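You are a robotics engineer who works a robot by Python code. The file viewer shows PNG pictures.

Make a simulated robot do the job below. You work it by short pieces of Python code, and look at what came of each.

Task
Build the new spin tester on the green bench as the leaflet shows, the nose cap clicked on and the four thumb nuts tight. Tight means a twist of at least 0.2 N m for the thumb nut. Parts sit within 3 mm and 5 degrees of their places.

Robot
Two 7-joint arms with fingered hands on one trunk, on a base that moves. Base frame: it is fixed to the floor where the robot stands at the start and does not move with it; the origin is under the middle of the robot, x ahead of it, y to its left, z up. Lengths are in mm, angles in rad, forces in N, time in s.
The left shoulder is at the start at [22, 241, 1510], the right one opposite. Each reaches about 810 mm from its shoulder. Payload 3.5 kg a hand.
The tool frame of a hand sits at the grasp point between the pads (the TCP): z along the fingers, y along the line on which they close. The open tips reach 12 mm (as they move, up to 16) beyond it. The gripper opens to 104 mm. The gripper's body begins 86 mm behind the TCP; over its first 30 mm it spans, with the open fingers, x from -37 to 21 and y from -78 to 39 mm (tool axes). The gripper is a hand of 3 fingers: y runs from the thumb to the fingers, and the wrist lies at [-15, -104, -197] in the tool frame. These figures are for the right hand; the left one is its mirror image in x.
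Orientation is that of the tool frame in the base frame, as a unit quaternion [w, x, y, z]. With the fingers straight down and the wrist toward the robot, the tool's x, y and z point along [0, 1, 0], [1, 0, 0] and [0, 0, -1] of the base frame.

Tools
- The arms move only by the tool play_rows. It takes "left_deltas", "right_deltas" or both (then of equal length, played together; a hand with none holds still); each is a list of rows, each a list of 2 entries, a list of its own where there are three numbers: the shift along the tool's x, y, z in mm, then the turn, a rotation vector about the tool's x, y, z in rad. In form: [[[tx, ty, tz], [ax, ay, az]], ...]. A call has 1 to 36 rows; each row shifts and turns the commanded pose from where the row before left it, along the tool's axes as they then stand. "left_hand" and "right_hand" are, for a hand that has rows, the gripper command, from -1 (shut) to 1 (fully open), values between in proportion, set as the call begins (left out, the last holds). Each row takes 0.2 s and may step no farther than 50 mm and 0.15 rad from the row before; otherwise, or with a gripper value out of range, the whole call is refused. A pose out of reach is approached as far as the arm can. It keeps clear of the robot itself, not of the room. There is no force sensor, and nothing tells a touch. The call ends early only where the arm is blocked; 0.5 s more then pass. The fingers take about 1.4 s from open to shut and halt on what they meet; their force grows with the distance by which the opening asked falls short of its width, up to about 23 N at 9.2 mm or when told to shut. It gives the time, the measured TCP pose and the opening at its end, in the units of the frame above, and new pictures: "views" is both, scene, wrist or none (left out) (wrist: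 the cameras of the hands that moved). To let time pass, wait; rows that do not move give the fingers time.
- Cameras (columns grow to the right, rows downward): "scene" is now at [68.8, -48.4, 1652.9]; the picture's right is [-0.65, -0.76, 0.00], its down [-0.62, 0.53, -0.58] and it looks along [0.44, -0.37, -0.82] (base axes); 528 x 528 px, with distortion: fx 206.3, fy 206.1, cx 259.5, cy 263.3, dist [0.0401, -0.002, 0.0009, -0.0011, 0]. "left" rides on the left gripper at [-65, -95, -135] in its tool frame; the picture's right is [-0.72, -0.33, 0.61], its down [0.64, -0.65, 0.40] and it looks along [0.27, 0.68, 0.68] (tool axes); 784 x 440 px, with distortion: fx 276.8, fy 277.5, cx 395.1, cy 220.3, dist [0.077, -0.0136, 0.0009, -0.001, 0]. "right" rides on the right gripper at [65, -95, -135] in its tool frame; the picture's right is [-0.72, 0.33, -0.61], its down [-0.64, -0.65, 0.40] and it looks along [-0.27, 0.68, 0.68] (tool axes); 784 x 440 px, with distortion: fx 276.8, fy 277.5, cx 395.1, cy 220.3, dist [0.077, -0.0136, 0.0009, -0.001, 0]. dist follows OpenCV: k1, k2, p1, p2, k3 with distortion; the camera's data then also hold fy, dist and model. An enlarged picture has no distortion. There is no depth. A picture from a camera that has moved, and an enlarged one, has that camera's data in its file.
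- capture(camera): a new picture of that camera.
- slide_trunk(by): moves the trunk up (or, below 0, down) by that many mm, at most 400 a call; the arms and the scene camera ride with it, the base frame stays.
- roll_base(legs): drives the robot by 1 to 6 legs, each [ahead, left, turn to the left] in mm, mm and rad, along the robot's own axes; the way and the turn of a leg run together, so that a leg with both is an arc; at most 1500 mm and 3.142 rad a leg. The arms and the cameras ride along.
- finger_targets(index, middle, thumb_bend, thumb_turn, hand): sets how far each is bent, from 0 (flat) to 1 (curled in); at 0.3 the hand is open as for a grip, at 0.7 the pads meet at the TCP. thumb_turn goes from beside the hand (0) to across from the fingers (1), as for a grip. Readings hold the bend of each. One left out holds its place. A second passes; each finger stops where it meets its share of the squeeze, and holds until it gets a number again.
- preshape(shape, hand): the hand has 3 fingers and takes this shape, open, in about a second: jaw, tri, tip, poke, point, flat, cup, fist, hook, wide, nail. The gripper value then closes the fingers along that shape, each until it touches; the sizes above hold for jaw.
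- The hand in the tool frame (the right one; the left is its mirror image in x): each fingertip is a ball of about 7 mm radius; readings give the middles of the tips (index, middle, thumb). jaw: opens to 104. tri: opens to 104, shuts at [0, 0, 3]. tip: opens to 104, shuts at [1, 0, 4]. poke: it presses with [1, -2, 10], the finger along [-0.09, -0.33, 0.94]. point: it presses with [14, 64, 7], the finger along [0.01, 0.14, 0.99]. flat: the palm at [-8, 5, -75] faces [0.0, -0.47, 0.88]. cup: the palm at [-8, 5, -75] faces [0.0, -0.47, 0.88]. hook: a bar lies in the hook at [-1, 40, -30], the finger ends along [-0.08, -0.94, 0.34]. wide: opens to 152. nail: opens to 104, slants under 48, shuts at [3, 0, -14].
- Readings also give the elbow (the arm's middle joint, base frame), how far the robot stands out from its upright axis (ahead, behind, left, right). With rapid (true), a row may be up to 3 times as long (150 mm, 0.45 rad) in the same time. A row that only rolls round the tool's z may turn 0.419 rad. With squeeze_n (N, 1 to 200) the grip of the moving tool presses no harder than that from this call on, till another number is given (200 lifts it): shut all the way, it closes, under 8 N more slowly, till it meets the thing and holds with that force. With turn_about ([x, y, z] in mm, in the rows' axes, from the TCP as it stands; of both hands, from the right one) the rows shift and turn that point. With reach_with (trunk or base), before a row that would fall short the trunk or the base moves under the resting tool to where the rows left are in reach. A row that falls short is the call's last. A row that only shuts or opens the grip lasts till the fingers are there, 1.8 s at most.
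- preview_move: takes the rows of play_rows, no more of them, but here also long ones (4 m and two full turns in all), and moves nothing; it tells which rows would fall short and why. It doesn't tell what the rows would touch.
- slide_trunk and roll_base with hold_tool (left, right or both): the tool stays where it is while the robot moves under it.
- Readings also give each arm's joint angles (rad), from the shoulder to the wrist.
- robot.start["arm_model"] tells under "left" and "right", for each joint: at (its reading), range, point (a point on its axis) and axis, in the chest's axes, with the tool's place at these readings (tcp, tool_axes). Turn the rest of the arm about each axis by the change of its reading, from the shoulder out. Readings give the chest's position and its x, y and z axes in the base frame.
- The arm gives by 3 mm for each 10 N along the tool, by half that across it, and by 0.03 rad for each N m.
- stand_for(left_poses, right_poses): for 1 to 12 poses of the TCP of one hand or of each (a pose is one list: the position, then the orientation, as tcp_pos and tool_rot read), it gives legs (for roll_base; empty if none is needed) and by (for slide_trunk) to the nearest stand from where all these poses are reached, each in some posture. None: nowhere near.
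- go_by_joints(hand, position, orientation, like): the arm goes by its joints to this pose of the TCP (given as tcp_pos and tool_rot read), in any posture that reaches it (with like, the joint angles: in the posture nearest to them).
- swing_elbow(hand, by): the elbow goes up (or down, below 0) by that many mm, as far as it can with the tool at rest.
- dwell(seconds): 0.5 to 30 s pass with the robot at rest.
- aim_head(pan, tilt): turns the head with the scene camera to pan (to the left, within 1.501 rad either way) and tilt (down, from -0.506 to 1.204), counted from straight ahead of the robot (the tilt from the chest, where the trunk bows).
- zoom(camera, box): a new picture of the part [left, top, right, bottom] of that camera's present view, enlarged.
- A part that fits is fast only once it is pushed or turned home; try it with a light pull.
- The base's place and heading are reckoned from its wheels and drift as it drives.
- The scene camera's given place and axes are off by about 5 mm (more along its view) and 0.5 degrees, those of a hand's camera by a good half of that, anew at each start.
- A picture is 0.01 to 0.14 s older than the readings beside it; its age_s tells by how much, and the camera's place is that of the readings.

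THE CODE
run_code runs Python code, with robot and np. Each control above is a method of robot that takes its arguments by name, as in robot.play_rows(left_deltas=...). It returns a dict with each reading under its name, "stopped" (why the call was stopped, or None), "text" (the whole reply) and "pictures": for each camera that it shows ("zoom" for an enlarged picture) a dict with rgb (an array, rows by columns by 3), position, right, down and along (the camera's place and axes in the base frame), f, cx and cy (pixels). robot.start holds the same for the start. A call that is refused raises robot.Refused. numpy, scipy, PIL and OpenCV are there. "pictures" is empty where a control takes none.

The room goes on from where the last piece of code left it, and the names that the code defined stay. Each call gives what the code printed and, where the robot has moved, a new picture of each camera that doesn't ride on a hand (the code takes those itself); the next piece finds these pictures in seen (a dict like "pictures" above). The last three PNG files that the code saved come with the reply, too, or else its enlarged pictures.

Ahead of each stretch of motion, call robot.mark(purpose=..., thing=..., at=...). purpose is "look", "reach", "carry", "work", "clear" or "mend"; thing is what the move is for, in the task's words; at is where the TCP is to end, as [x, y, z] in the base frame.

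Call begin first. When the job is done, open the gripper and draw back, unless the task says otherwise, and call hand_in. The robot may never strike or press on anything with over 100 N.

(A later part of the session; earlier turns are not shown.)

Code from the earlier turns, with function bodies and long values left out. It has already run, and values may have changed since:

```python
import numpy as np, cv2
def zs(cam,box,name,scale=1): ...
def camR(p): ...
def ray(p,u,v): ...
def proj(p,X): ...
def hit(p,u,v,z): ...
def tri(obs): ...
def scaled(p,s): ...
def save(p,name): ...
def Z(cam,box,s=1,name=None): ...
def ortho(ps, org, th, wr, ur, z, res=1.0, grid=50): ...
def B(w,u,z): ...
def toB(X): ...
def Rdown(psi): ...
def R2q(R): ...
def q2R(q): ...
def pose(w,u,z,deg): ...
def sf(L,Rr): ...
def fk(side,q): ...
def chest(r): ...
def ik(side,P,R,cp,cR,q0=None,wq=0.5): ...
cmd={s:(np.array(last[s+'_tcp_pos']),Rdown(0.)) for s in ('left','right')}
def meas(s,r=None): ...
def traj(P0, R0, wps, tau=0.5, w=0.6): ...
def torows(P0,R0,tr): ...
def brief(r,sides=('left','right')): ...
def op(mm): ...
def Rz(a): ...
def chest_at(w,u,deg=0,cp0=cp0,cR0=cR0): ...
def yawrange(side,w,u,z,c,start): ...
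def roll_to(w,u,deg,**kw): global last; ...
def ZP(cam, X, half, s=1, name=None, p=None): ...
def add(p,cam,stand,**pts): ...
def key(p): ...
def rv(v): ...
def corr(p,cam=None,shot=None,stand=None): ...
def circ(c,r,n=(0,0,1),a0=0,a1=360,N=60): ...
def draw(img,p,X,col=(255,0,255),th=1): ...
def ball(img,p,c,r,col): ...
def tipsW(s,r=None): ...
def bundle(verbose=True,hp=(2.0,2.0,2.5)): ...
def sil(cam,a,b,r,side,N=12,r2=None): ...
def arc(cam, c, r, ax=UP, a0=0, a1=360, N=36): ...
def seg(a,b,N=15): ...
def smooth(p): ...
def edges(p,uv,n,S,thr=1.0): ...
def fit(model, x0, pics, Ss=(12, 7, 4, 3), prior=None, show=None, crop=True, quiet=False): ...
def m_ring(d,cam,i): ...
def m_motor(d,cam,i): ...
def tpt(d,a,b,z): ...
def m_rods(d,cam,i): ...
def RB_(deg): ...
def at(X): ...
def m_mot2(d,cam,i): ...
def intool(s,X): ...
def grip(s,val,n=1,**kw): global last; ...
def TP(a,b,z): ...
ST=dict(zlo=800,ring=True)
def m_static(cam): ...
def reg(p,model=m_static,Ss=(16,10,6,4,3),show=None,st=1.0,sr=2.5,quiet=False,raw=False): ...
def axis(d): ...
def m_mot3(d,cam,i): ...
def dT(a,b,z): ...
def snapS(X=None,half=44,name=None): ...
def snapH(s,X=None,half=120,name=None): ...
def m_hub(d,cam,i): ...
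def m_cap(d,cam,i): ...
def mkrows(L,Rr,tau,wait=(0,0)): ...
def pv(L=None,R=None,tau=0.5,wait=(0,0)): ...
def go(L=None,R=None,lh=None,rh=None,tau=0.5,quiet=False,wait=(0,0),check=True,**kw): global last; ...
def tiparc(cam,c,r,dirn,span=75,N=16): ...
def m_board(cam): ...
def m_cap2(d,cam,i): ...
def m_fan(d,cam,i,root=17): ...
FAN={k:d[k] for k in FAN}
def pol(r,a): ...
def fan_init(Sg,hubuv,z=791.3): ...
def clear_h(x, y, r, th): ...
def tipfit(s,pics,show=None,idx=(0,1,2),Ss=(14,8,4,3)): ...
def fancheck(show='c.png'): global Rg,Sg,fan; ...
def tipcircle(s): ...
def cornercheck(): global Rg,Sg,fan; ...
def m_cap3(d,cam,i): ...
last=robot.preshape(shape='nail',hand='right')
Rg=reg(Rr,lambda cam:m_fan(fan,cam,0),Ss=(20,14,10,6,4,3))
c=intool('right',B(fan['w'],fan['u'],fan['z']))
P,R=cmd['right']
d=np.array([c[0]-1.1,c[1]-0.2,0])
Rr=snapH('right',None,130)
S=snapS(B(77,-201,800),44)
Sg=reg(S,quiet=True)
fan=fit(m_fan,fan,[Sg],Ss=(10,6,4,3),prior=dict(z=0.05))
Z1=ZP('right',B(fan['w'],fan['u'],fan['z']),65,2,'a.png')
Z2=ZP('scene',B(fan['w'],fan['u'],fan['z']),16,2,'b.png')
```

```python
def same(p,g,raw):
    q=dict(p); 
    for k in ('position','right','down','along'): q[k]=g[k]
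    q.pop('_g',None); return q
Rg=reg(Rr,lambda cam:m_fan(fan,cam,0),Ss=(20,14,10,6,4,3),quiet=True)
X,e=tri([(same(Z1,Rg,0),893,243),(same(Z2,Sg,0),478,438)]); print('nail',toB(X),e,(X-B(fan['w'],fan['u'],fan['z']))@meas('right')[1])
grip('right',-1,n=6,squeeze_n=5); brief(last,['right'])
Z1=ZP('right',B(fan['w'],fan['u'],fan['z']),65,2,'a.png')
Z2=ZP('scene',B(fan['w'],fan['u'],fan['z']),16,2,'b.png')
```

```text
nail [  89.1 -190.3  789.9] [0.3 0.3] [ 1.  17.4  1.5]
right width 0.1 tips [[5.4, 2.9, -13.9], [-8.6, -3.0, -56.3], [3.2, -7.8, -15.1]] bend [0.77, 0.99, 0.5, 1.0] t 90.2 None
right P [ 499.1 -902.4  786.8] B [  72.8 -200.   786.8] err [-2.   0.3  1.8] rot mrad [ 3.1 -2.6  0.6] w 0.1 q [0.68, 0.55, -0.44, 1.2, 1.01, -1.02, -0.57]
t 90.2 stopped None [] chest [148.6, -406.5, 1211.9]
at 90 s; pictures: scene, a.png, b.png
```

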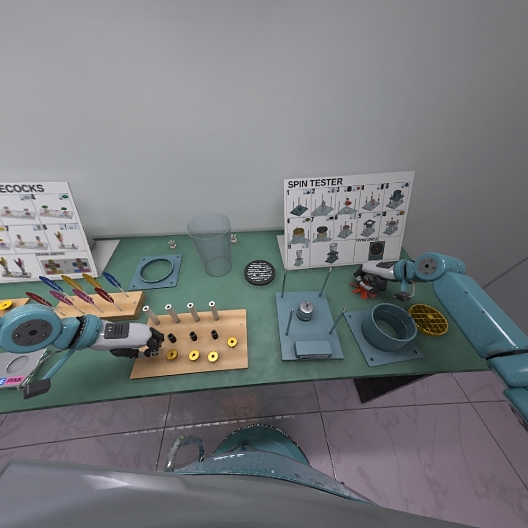

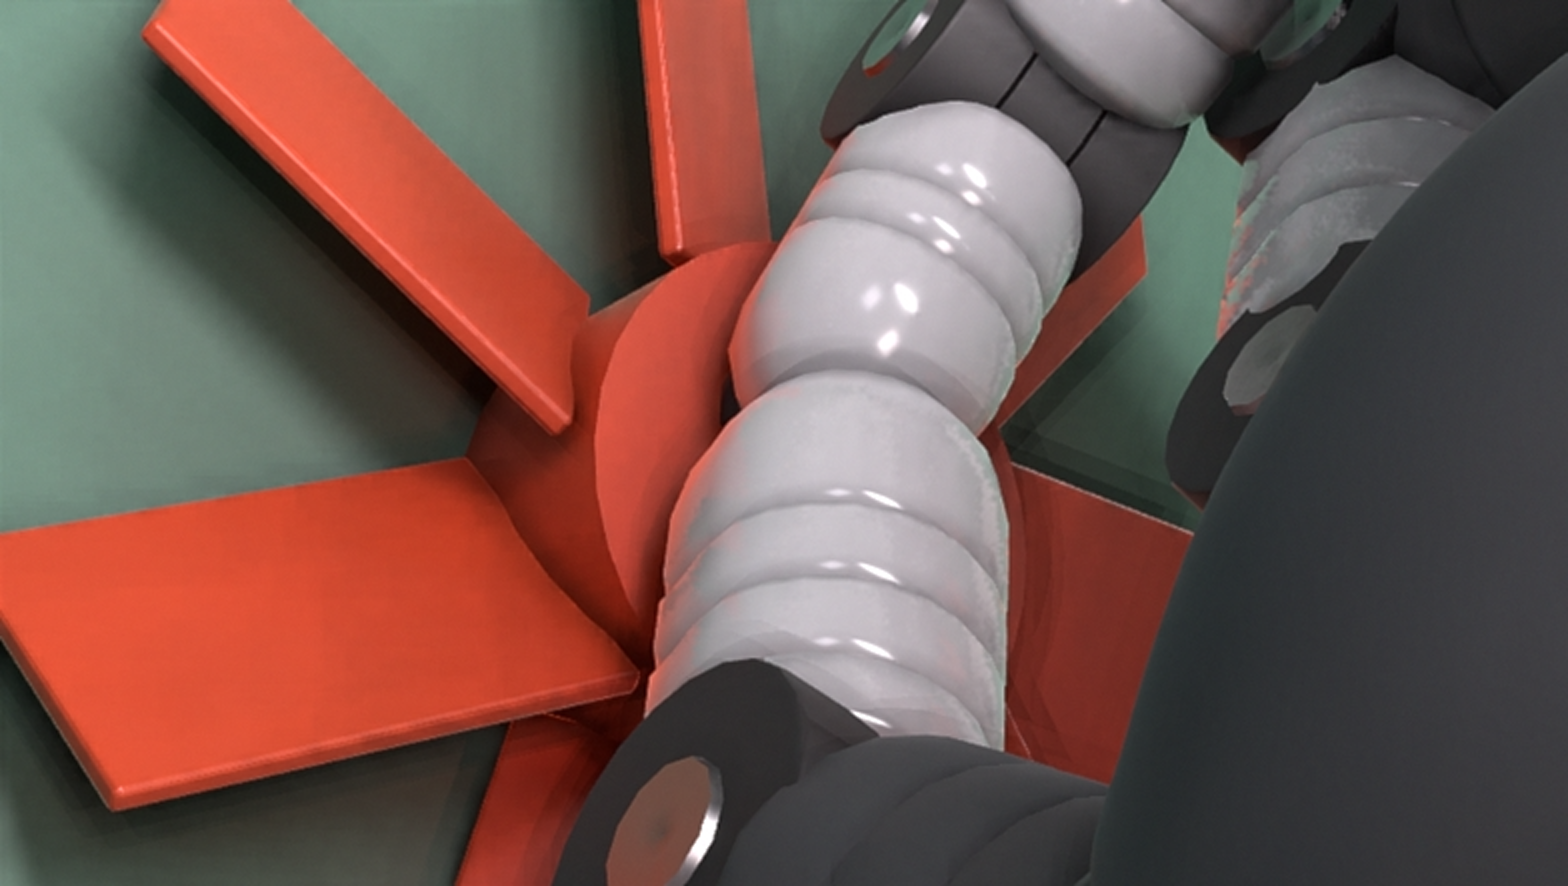

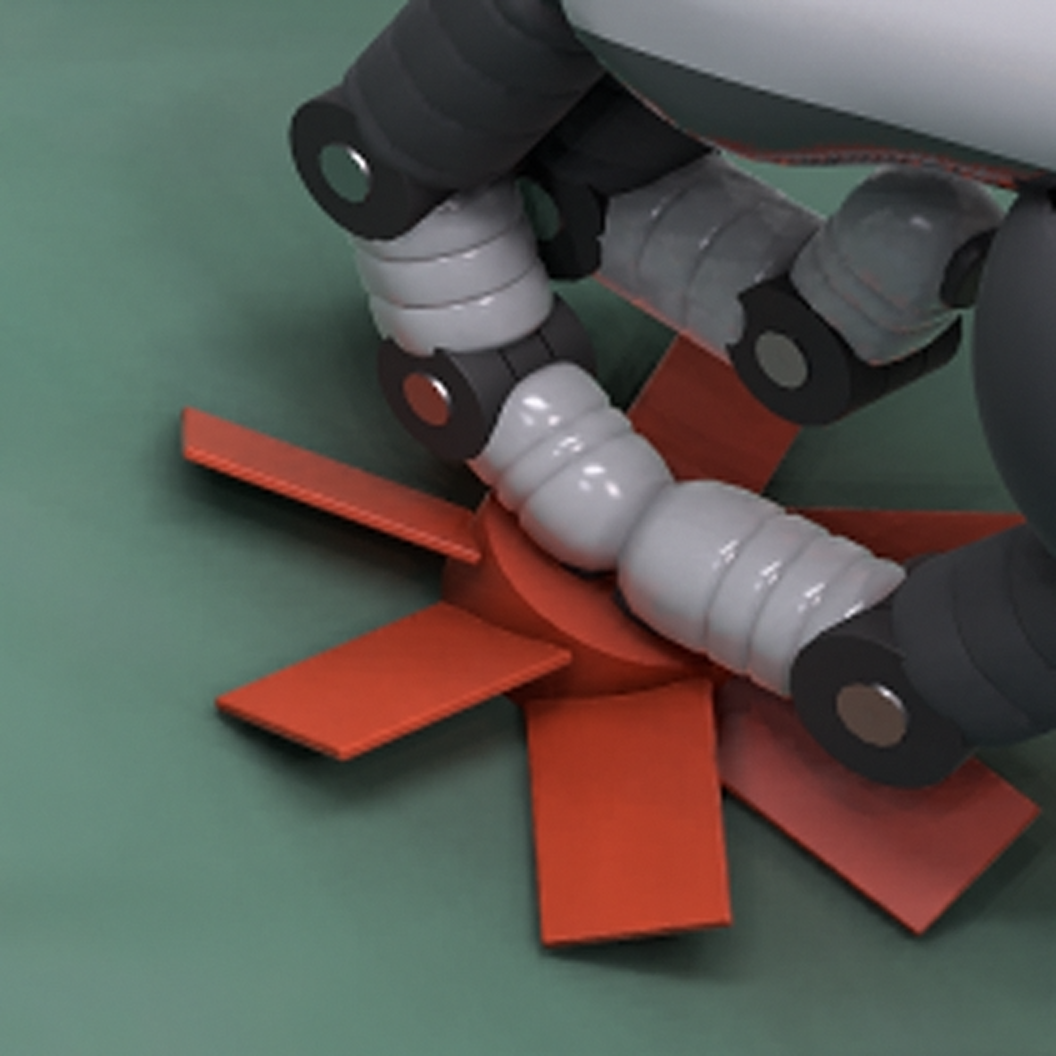

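```python
grip('right',op(27),squeeze_n=20)
P,R=cmd['right']
go(None,[(P+R@np.array([-0.8,0.3,4.5]),R,10)],tau=0.3,check=False)
print(last['right_fingertips'])
Z1=ZP('right',B(fan['w'],fan['u'],fan['z']),65,2,'a.png')
Z2=ZP('scene',B(fan['w'],fan['u'],fan['z']),16,2,'b.png')
```

```text
right width 27.4 tips [[2.0, 20.5, -13.9], [-9.4, -4.4, -48.6], [2.0, -23.0, -14.1]] bend [0.71, 0.93, 0.5, 1.0] t 91.3 None
right P [ 500.8 -903.6  784.6] B [  74.7 -200.7  784.6] err [-0.7 -0.2  4.1] rot mrad [ 4.8 -6.7  0.6] w 27.9 q [0.68, 0.55, -0.44, 1.19, 1.02, -1.01, -0.58]
t 92.5 stopped None [] chest [148.4, -406.1, 1212.0]
[[2.1, 20.1, -14.3], [-9.6, -3.9, -46.5], [1.5, -20.6, -15.6]]
at 93 s; pictures: scene, a.png, b.png
```

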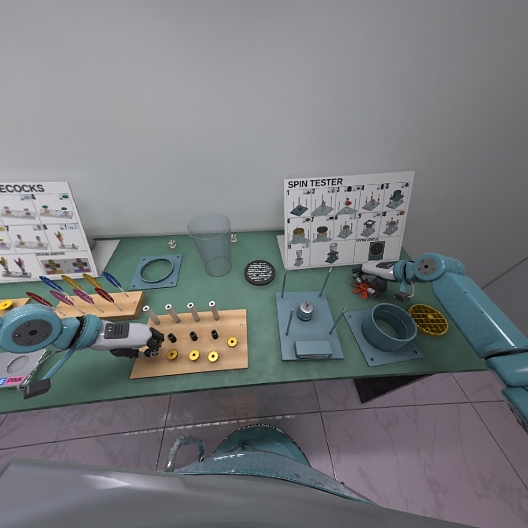

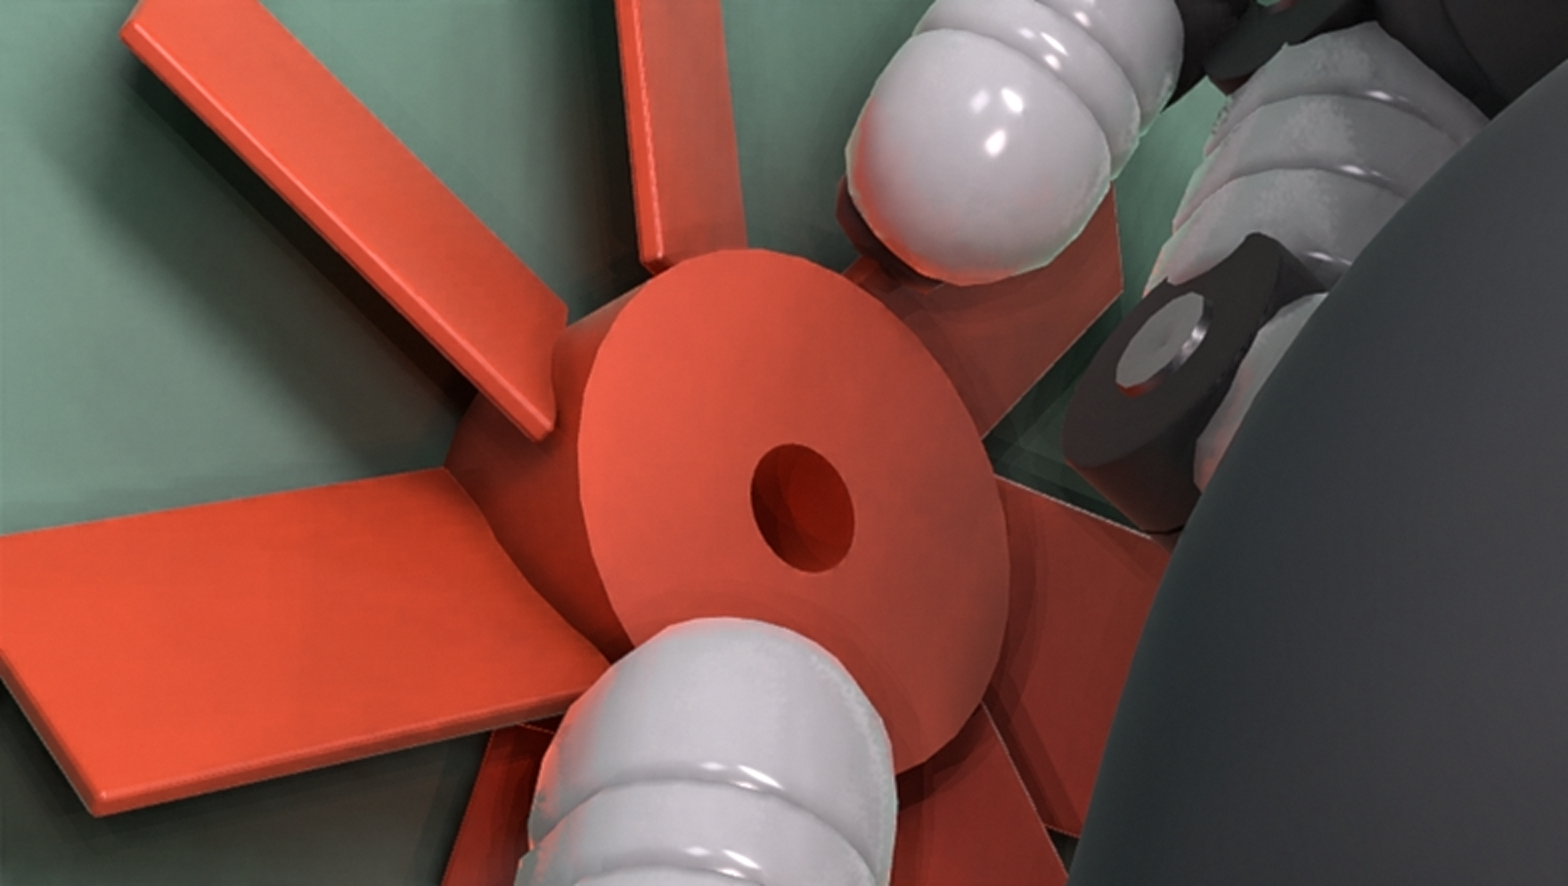

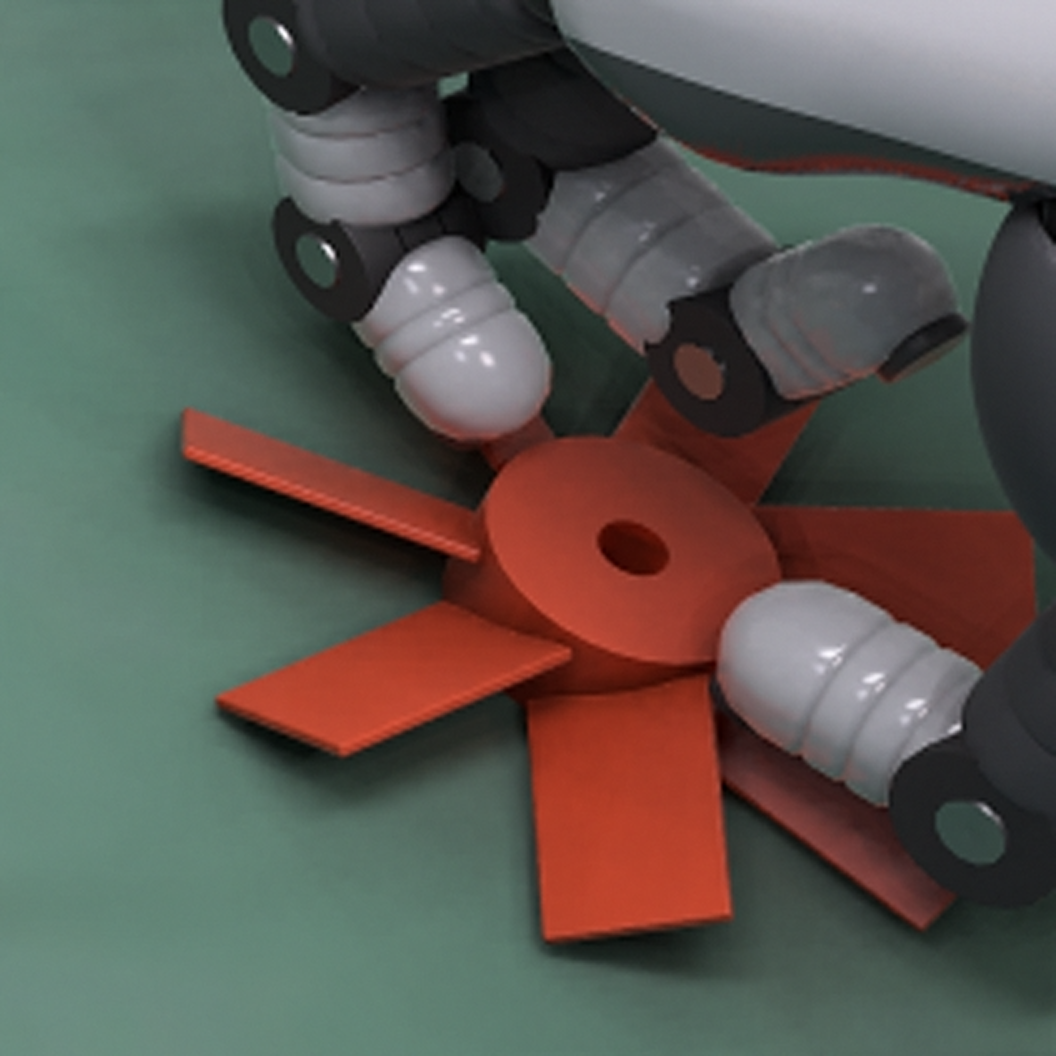

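```python
P,R=cmd['right']
go(None,[(P+R@np.array([0,0,-1.0]),R,10)],rh=-1,squeeze_n=5,tau=0.2,check=False)
grip('right',-1,n=5); brief(last,['right'])
Z1=ZP('right',B(fan['w'],fan['u'],fan['z']),65,2,'a.png')
Z2=ZP('scene',B(fan['w'],fan['u'],fan['z']),16,2,'b.png')
```

```text
right P [ 502.2 -903.4  785.2] B [  76.  -200.1  785.2] err [0.7 0.  3.7] rot mrad [ 4.8 -6.7  0.6] w 22.1 q [0.69, 0.55, -0.44, 1.19, 1.02, -1.01, -0.58]
t 93.5 stopped None [] chest [148.2, -406.3, 1211.9]
right width 21.7 tips [[1.8, 17.9, -13.4], [-8.8, -2.5, -56.8], [1.7, -20.2, -14.8]] bend [0.72, 0.99, 0.5, 1.0] t 94.6 None
right P [ 502.3 -903.4  785.4] B [  76.1 -200.1  785.4] err [0.8 0.  3.9] rot mrad [ 4.8 -6.7  0.6] w 21.7 q [0.69, 0.55, -0.44, 1.19, 1.02, -1.01, -0.58]
t 94.6 stopped None [] chest [148.3, -406.3, 1211.9]
at 95 s; pictures: scene, a.png, b.png
```

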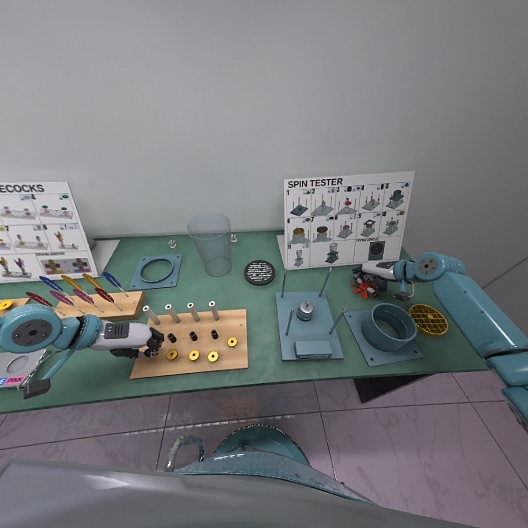

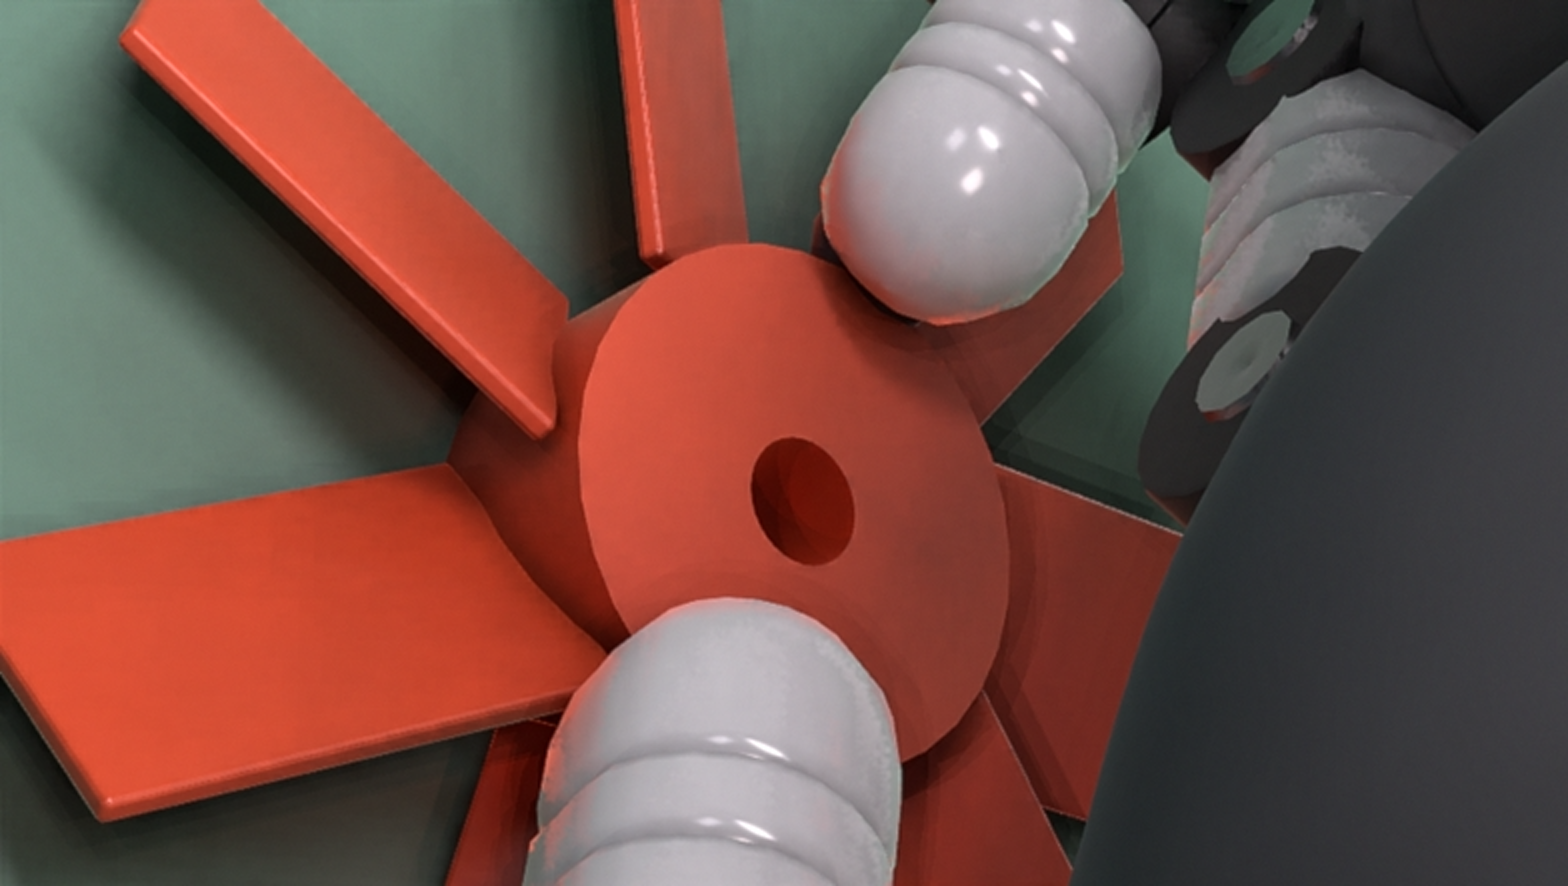

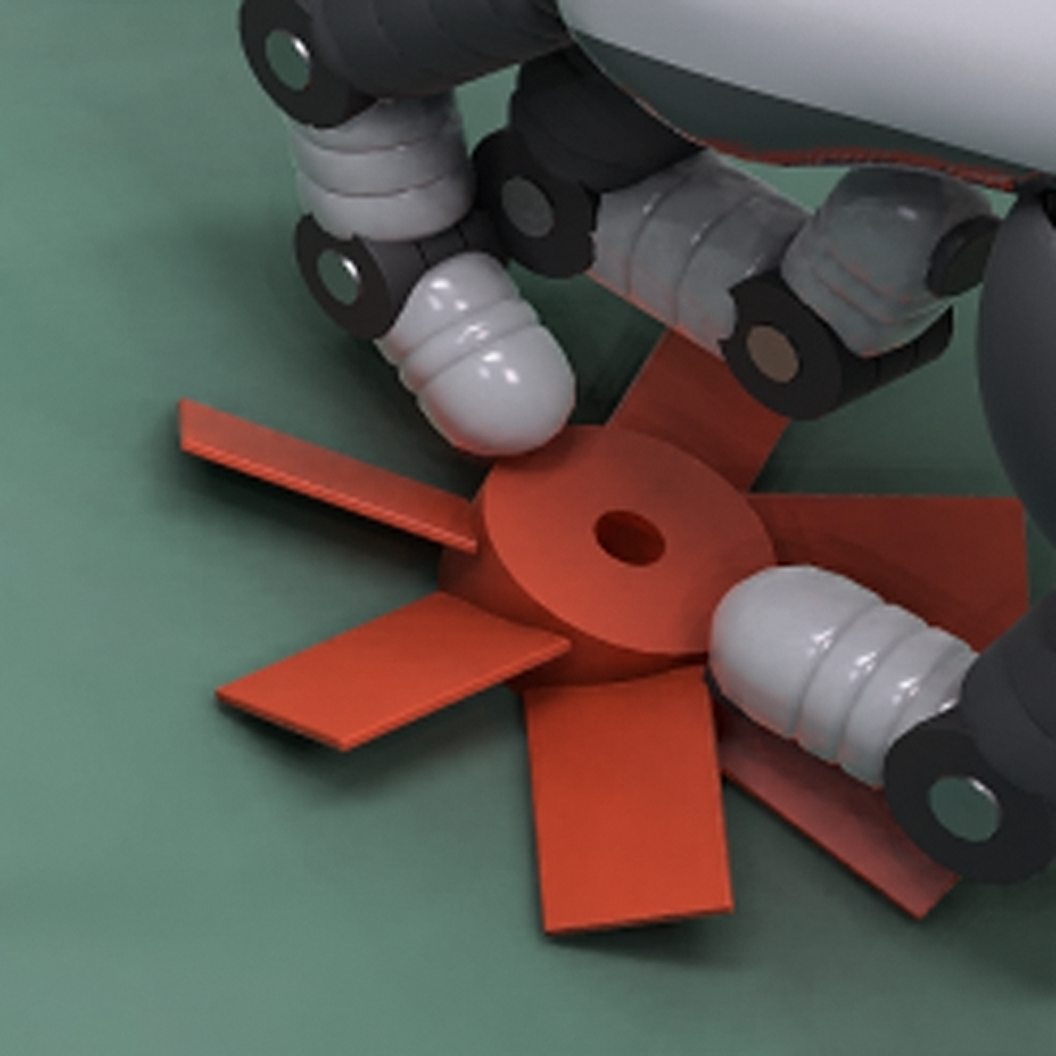

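```python
robot.mark(purpose='carry',thing='fan',at=at(TP(0,0,845)))
P,R=cmd['right']
go(None,[(P+[0,0,22],R,35)],tau=0.4,check=False)
print(last['right_fingertips'])
Rr=snapH('right',None,150,'a.png'); S=snapS(B(77,-201,810),30,'b.png')
```

```text
right P [ 501.3 -902.8  804.1] B [  75.  -199.8  804.1] err [-0.2  0.6  0.6] rot mrad [ 4.3 -1.   0.6] w 21.3 q [0.69, 0.57, -0.44, 1.26, 1.01, -1.06, -0.53]
t 96.2 stopped None [] chest [148.6, -406.5, 1211.9]
[[2.1, 16.8, -13.6], [-8.8, -2.5, -56.8], [1.7, -18.8, -15.1]]
at 96 s; pictures: scene, a.png, b.png
```

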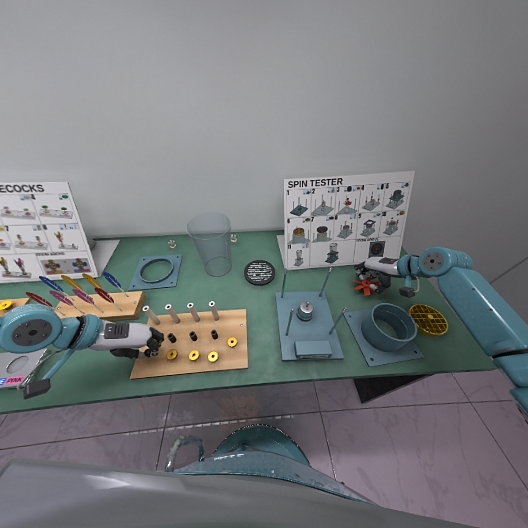

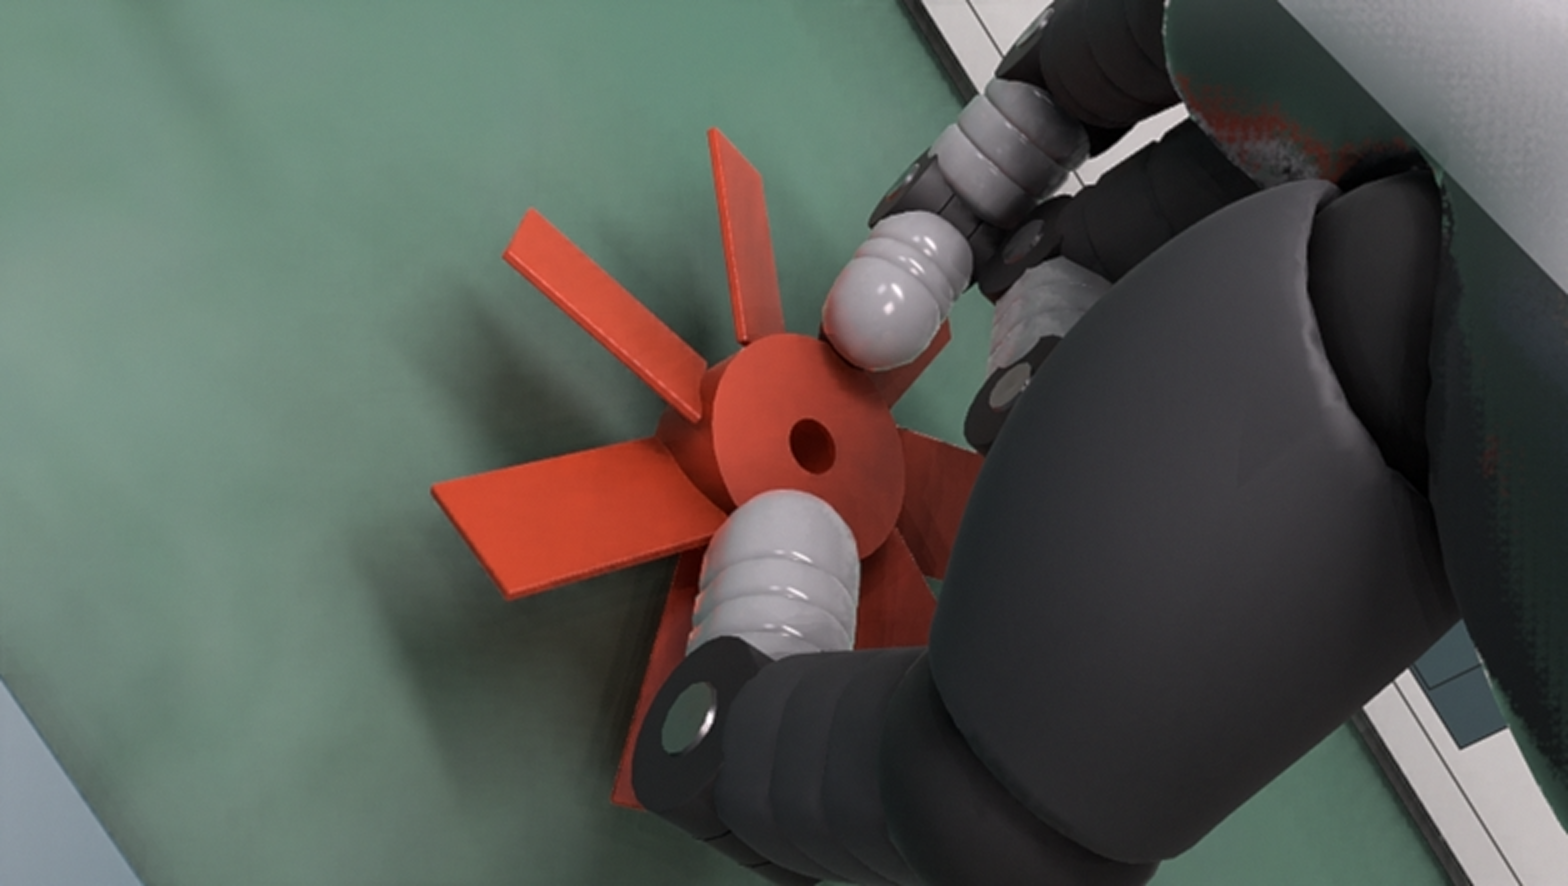

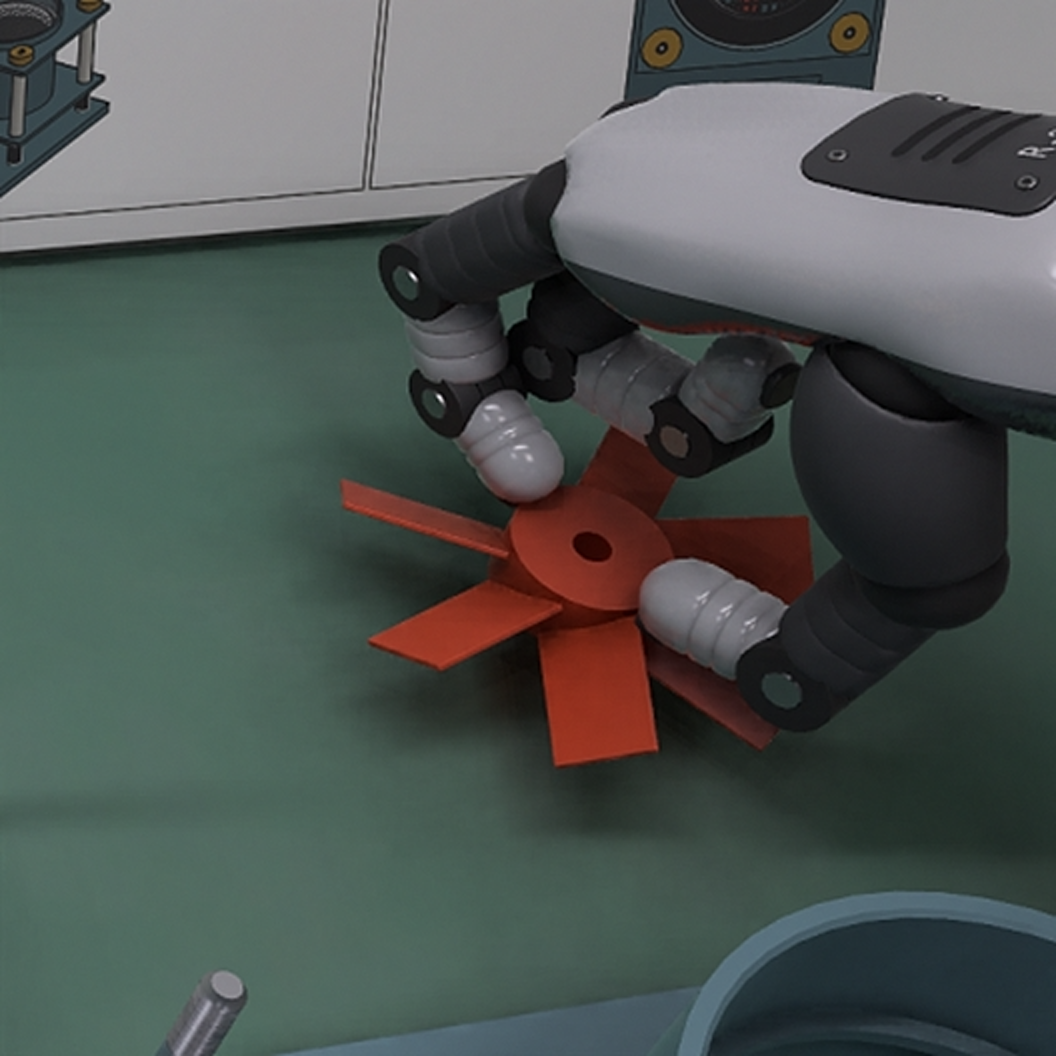

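```python
import inspect
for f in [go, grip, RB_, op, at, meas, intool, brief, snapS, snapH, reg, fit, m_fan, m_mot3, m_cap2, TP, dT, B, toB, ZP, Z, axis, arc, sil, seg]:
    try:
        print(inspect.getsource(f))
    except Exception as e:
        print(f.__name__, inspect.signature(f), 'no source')
print(ST.keys() if isinstance(ST,dict) else ST, ST)
print([k for k in last.keys()])
```

```text
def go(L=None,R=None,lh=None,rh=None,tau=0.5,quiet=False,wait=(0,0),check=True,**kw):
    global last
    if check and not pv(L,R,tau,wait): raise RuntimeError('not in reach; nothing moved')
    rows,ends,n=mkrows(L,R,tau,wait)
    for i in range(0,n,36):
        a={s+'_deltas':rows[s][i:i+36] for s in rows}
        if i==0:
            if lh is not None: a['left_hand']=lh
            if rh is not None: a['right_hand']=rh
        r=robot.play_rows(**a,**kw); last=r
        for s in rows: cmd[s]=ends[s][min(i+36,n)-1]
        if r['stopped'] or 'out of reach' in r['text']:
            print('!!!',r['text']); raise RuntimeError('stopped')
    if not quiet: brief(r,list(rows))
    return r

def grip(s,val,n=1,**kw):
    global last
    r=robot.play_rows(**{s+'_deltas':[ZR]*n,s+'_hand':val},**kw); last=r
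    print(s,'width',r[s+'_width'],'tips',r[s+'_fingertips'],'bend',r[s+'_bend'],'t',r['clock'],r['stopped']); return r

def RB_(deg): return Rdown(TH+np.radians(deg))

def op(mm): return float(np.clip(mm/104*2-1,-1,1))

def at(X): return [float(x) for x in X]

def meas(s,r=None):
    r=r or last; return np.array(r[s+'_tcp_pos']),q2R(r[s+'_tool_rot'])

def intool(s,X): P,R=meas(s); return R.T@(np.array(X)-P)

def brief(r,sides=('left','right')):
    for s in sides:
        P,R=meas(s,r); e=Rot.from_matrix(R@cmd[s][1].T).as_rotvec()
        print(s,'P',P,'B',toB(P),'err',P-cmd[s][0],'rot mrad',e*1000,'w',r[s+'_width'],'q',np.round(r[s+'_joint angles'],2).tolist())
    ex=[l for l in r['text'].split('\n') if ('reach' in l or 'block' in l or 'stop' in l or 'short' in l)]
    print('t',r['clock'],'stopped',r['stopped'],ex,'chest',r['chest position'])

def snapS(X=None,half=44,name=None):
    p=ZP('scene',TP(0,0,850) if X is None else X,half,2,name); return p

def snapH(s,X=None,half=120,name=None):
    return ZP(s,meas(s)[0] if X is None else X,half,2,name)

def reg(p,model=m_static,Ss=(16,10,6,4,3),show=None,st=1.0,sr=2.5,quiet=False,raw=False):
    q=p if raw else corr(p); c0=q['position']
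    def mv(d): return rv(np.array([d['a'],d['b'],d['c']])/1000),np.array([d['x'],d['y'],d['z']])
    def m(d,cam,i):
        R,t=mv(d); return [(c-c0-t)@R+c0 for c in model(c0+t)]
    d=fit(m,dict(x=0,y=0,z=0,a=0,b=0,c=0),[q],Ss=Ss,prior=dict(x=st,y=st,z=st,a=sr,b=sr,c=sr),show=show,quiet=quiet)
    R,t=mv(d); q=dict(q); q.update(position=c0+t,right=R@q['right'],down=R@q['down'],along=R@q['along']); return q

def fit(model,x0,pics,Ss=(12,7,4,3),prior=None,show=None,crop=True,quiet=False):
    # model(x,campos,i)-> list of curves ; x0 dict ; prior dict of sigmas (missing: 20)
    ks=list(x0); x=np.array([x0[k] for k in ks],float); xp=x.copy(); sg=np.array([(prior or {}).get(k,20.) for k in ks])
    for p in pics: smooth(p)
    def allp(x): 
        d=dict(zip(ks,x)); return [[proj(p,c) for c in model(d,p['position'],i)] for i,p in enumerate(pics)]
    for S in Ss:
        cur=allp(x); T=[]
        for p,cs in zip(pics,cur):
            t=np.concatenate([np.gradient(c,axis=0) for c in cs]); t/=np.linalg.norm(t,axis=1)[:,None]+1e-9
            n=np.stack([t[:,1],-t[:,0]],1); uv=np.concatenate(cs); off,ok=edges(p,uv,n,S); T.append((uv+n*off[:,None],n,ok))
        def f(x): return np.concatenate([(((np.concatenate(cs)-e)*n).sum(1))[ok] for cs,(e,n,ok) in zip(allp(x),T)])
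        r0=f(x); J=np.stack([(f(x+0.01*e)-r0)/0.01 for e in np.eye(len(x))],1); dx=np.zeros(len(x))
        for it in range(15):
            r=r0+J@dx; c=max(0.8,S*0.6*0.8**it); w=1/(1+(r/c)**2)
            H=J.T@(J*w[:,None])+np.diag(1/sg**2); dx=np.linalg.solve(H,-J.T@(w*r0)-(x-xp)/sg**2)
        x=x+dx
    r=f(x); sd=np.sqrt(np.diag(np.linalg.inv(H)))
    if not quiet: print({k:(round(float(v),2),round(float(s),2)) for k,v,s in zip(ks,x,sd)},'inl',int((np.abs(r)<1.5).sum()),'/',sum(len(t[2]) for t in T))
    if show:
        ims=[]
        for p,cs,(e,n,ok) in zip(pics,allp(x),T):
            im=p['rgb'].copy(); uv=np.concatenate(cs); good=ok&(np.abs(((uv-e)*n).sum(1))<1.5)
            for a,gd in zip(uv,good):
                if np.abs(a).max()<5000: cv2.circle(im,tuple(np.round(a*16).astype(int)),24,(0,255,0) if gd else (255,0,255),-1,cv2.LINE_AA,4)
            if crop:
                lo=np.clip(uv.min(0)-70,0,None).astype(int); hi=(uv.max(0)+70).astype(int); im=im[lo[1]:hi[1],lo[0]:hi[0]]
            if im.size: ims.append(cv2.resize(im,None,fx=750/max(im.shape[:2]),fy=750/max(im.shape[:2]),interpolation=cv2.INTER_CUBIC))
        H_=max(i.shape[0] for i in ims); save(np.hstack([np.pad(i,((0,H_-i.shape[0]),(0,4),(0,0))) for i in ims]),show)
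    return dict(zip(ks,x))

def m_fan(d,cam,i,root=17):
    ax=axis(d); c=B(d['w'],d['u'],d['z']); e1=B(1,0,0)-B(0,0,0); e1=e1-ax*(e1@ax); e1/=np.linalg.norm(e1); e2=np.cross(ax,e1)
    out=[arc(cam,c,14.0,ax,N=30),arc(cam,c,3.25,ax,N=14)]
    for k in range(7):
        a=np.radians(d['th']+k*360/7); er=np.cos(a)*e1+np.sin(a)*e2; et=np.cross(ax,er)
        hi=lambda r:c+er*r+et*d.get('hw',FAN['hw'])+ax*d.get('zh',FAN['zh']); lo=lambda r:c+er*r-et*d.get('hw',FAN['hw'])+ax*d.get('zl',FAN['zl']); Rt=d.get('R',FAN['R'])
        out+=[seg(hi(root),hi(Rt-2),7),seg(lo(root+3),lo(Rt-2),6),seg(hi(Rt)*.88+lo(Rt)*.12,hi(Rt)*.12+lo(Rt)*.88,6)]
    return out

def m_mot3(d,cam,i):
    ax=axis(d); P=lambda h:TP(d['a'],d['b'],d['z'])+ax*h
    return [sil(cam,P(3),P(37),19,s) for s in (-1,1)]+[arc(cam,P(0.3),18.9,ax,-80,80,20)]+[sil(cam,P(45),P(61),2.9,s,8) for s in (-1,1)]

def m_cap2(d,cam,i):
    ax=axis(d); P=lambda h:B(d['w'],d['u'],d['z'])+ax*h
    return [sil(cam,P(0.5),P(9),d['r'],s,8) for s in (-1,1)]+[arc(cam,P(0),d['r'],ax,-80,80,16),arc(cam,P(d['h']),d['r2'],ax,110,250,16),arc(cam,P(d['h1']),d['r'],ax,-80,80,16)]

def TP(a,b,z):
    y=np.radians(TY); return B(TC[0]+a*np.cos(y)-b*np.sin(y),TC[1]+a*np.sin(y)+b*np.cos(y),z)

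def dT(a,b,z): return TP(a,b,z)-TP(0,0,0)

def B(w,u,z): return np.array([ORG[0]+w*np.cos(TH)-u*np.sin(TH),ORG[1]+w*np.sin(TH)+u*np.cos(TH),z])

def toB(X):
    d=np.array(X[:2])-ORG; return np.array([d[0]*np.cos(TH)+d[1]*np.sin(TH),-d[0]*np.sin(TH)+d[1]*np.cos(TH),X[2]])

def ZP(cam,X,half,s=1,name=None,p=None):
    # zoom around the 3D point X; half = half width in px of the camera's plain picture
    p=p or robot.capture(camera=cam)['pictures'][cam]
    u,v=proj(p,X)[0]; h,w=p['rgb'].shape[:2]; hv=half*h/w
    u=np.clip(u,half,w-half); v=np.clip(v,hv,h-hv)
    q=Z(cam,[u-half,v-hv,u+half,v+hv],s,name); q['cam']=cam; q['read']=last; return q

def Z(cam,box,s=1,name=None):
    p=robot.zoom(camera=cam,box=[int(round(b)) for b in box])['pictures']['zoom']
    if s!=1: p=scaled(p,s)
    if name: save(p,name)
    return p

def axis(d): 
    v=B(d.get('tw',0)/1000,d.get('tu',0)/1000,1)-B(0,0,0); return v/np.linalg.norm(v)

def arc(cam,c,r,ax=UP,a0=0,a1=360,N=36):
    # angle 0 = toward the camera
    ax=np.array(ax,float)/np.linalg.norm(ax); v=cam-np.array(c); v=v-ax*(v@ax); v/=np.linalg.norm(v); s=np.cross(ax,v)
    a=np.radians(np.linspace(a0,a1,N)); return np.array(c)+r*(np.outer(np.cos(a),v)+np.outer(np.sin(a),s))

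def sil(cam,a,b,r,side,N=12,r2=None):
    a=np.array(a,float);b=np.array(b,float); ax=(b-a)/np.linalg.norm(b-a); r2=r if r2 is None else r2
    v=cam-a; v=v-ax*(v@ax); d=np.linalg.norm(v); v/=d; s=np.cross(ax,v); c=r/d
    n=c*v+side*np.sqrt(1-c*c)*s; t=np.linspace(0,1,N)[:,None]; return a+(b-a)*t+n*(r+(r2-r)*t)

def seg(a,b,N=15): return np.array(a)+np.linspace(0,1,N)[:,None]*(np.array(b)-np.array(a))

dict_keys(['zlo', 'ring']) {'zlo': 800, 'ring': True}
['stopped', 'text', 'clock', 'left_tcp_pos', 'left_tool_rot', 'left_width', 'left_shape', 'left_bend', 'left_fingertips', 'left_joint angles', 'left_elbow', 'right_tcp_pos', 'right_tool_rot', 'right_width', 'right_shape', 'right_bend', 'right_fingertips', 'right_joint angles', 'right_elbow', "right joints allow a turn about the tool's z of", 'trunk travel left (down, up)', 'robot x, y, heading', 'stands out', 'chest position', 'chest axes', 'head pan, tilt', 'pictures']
at 96 s; pictures: none, as the robot has not moved
```

```python
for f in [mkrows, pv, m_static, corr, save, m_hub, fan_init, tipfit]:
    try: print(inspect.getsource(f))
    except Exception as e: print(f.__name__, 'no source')
brief(last)
print(FAN)
sc=robot.capture(camera='scene')['pictures']['scene']; save(scaled(sc,2),'sc')
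Rr=snapH('right',half=130,name='r')
S=ZP('scene',meas('right')[0],44,2,'s')
```

```text
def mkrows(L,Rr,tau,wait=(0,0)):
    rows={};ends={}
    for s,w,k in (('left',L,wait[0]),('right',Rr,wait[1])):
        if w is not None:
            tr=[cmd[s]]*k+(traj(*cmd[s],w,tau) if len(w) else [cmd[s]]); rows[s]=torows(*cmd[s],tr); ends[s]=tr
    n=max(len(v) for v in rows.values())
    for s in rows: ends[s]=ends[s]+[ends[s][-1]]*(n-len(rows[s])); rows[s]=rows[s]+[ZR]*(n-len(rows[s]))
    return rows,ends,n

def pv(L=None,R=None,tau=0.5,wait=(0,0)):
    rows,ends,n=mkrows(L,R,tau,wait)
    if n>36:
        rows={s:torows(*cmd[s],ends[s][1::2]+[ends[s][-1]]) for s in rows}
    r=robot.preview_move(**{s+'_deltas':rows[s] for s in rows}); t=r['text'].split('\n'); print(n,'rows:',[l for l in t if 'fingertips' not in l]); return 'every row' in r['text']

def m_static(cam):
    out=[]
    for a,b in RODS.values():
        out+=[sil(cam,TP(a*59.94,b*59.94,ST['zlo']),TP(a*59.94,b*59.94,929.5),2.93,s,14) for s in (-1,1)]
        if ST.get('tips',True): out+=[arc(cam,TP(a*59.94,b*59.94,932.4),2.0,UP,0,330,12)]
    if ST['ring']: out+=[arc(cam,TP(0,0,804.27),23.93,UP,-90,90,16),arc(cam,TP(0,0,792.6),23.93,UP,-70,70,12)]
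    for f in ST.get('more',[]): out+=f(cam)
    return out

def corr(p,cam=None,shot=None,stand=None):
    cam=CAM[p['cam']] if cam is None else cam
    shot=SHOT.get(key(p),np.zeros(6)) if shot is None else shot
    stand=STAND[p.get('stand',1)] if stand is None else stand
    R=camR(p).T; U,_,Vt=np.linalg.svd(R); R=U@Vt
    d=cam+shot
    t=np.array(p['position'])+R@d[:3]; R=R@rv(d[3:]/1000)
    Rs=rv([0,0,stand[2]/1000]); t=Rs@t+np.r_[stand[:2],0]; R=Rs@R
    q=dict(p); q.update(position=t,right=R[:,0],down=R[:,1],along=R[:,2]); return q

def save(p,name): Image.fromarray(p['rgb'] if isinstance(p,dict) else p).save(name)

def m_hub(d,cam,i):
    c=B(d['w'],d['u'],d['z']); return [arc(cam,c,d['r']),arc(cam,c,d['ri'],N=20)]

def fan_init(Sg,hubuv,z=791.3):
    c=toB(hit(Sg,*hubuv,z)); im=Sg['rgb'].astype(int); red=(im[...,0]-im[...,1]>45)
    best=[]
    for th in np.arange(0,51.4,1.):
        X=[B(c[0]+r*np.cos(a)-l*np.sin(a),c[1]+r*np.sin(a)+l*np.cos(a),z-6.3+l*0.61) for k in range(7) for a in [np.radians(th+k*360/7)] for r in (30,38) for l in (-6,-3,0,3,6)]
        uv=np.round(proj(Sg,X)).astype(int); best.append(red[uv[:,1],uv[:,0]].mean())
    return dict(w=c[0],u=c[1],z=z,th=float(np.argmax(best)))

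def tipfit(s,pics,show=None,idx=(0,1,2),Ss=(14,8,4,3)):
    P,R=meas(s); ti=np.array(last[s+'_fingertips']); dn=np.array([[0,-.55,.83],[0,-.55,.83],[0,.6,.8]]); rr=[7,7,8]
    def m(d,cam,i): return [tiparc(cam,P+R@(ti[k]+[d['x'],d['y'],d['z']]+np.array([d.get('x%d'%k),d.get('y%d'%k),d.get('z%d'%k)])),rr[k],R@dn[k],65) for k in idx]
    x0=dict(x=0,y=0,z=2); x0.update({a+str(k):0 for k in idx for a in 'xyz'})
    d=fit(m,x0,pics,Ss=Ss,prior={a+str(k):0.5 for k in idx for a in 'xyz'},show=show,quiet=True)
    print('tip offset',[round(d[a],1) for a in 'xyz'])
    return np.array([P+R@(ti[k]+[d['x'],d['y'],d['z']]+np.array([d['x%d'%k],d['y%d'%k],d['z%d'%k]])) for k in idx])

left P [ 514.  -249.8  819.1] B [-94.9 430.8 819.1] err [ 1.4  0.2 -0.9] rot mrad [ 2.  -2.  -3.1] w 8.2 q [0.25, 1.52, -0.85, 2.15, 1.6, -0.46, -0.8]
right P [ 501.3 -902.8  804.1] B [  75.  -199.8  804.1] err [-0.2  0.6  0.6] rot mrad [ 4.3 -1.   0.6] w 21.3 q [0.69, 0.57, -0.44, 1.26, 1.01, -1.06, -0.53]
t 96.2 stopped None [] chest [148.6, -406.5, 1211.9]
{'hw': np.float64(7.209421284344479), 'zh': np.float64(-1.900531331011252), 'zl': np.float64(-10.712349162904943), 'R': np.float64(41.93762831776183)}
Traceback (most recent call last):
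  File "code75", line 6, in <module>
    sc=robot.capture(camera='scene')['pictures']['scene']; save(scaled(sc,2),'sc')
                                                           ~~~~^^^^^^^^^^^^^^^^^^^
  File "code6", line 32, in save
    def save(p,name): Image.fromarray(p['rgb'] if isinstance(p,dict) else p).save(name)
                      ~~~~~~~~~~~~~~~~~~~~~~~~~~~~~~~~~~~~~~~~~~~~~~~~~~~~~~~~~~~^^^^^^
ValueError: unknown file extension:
at 96 s; pictures: none, as the robot has not moved
```

```python
sc=robot.capture(camera='scene')['pictures']['scene']; save(scaled(sc,2),'sc.png')
Rr=snapH('right',half=130,name='r.png')
S=ZP('scene',meas('right')[0],30,2,'s.png')
```

```text
at 96 s; pictures: sc.png, r.png, s.png
```

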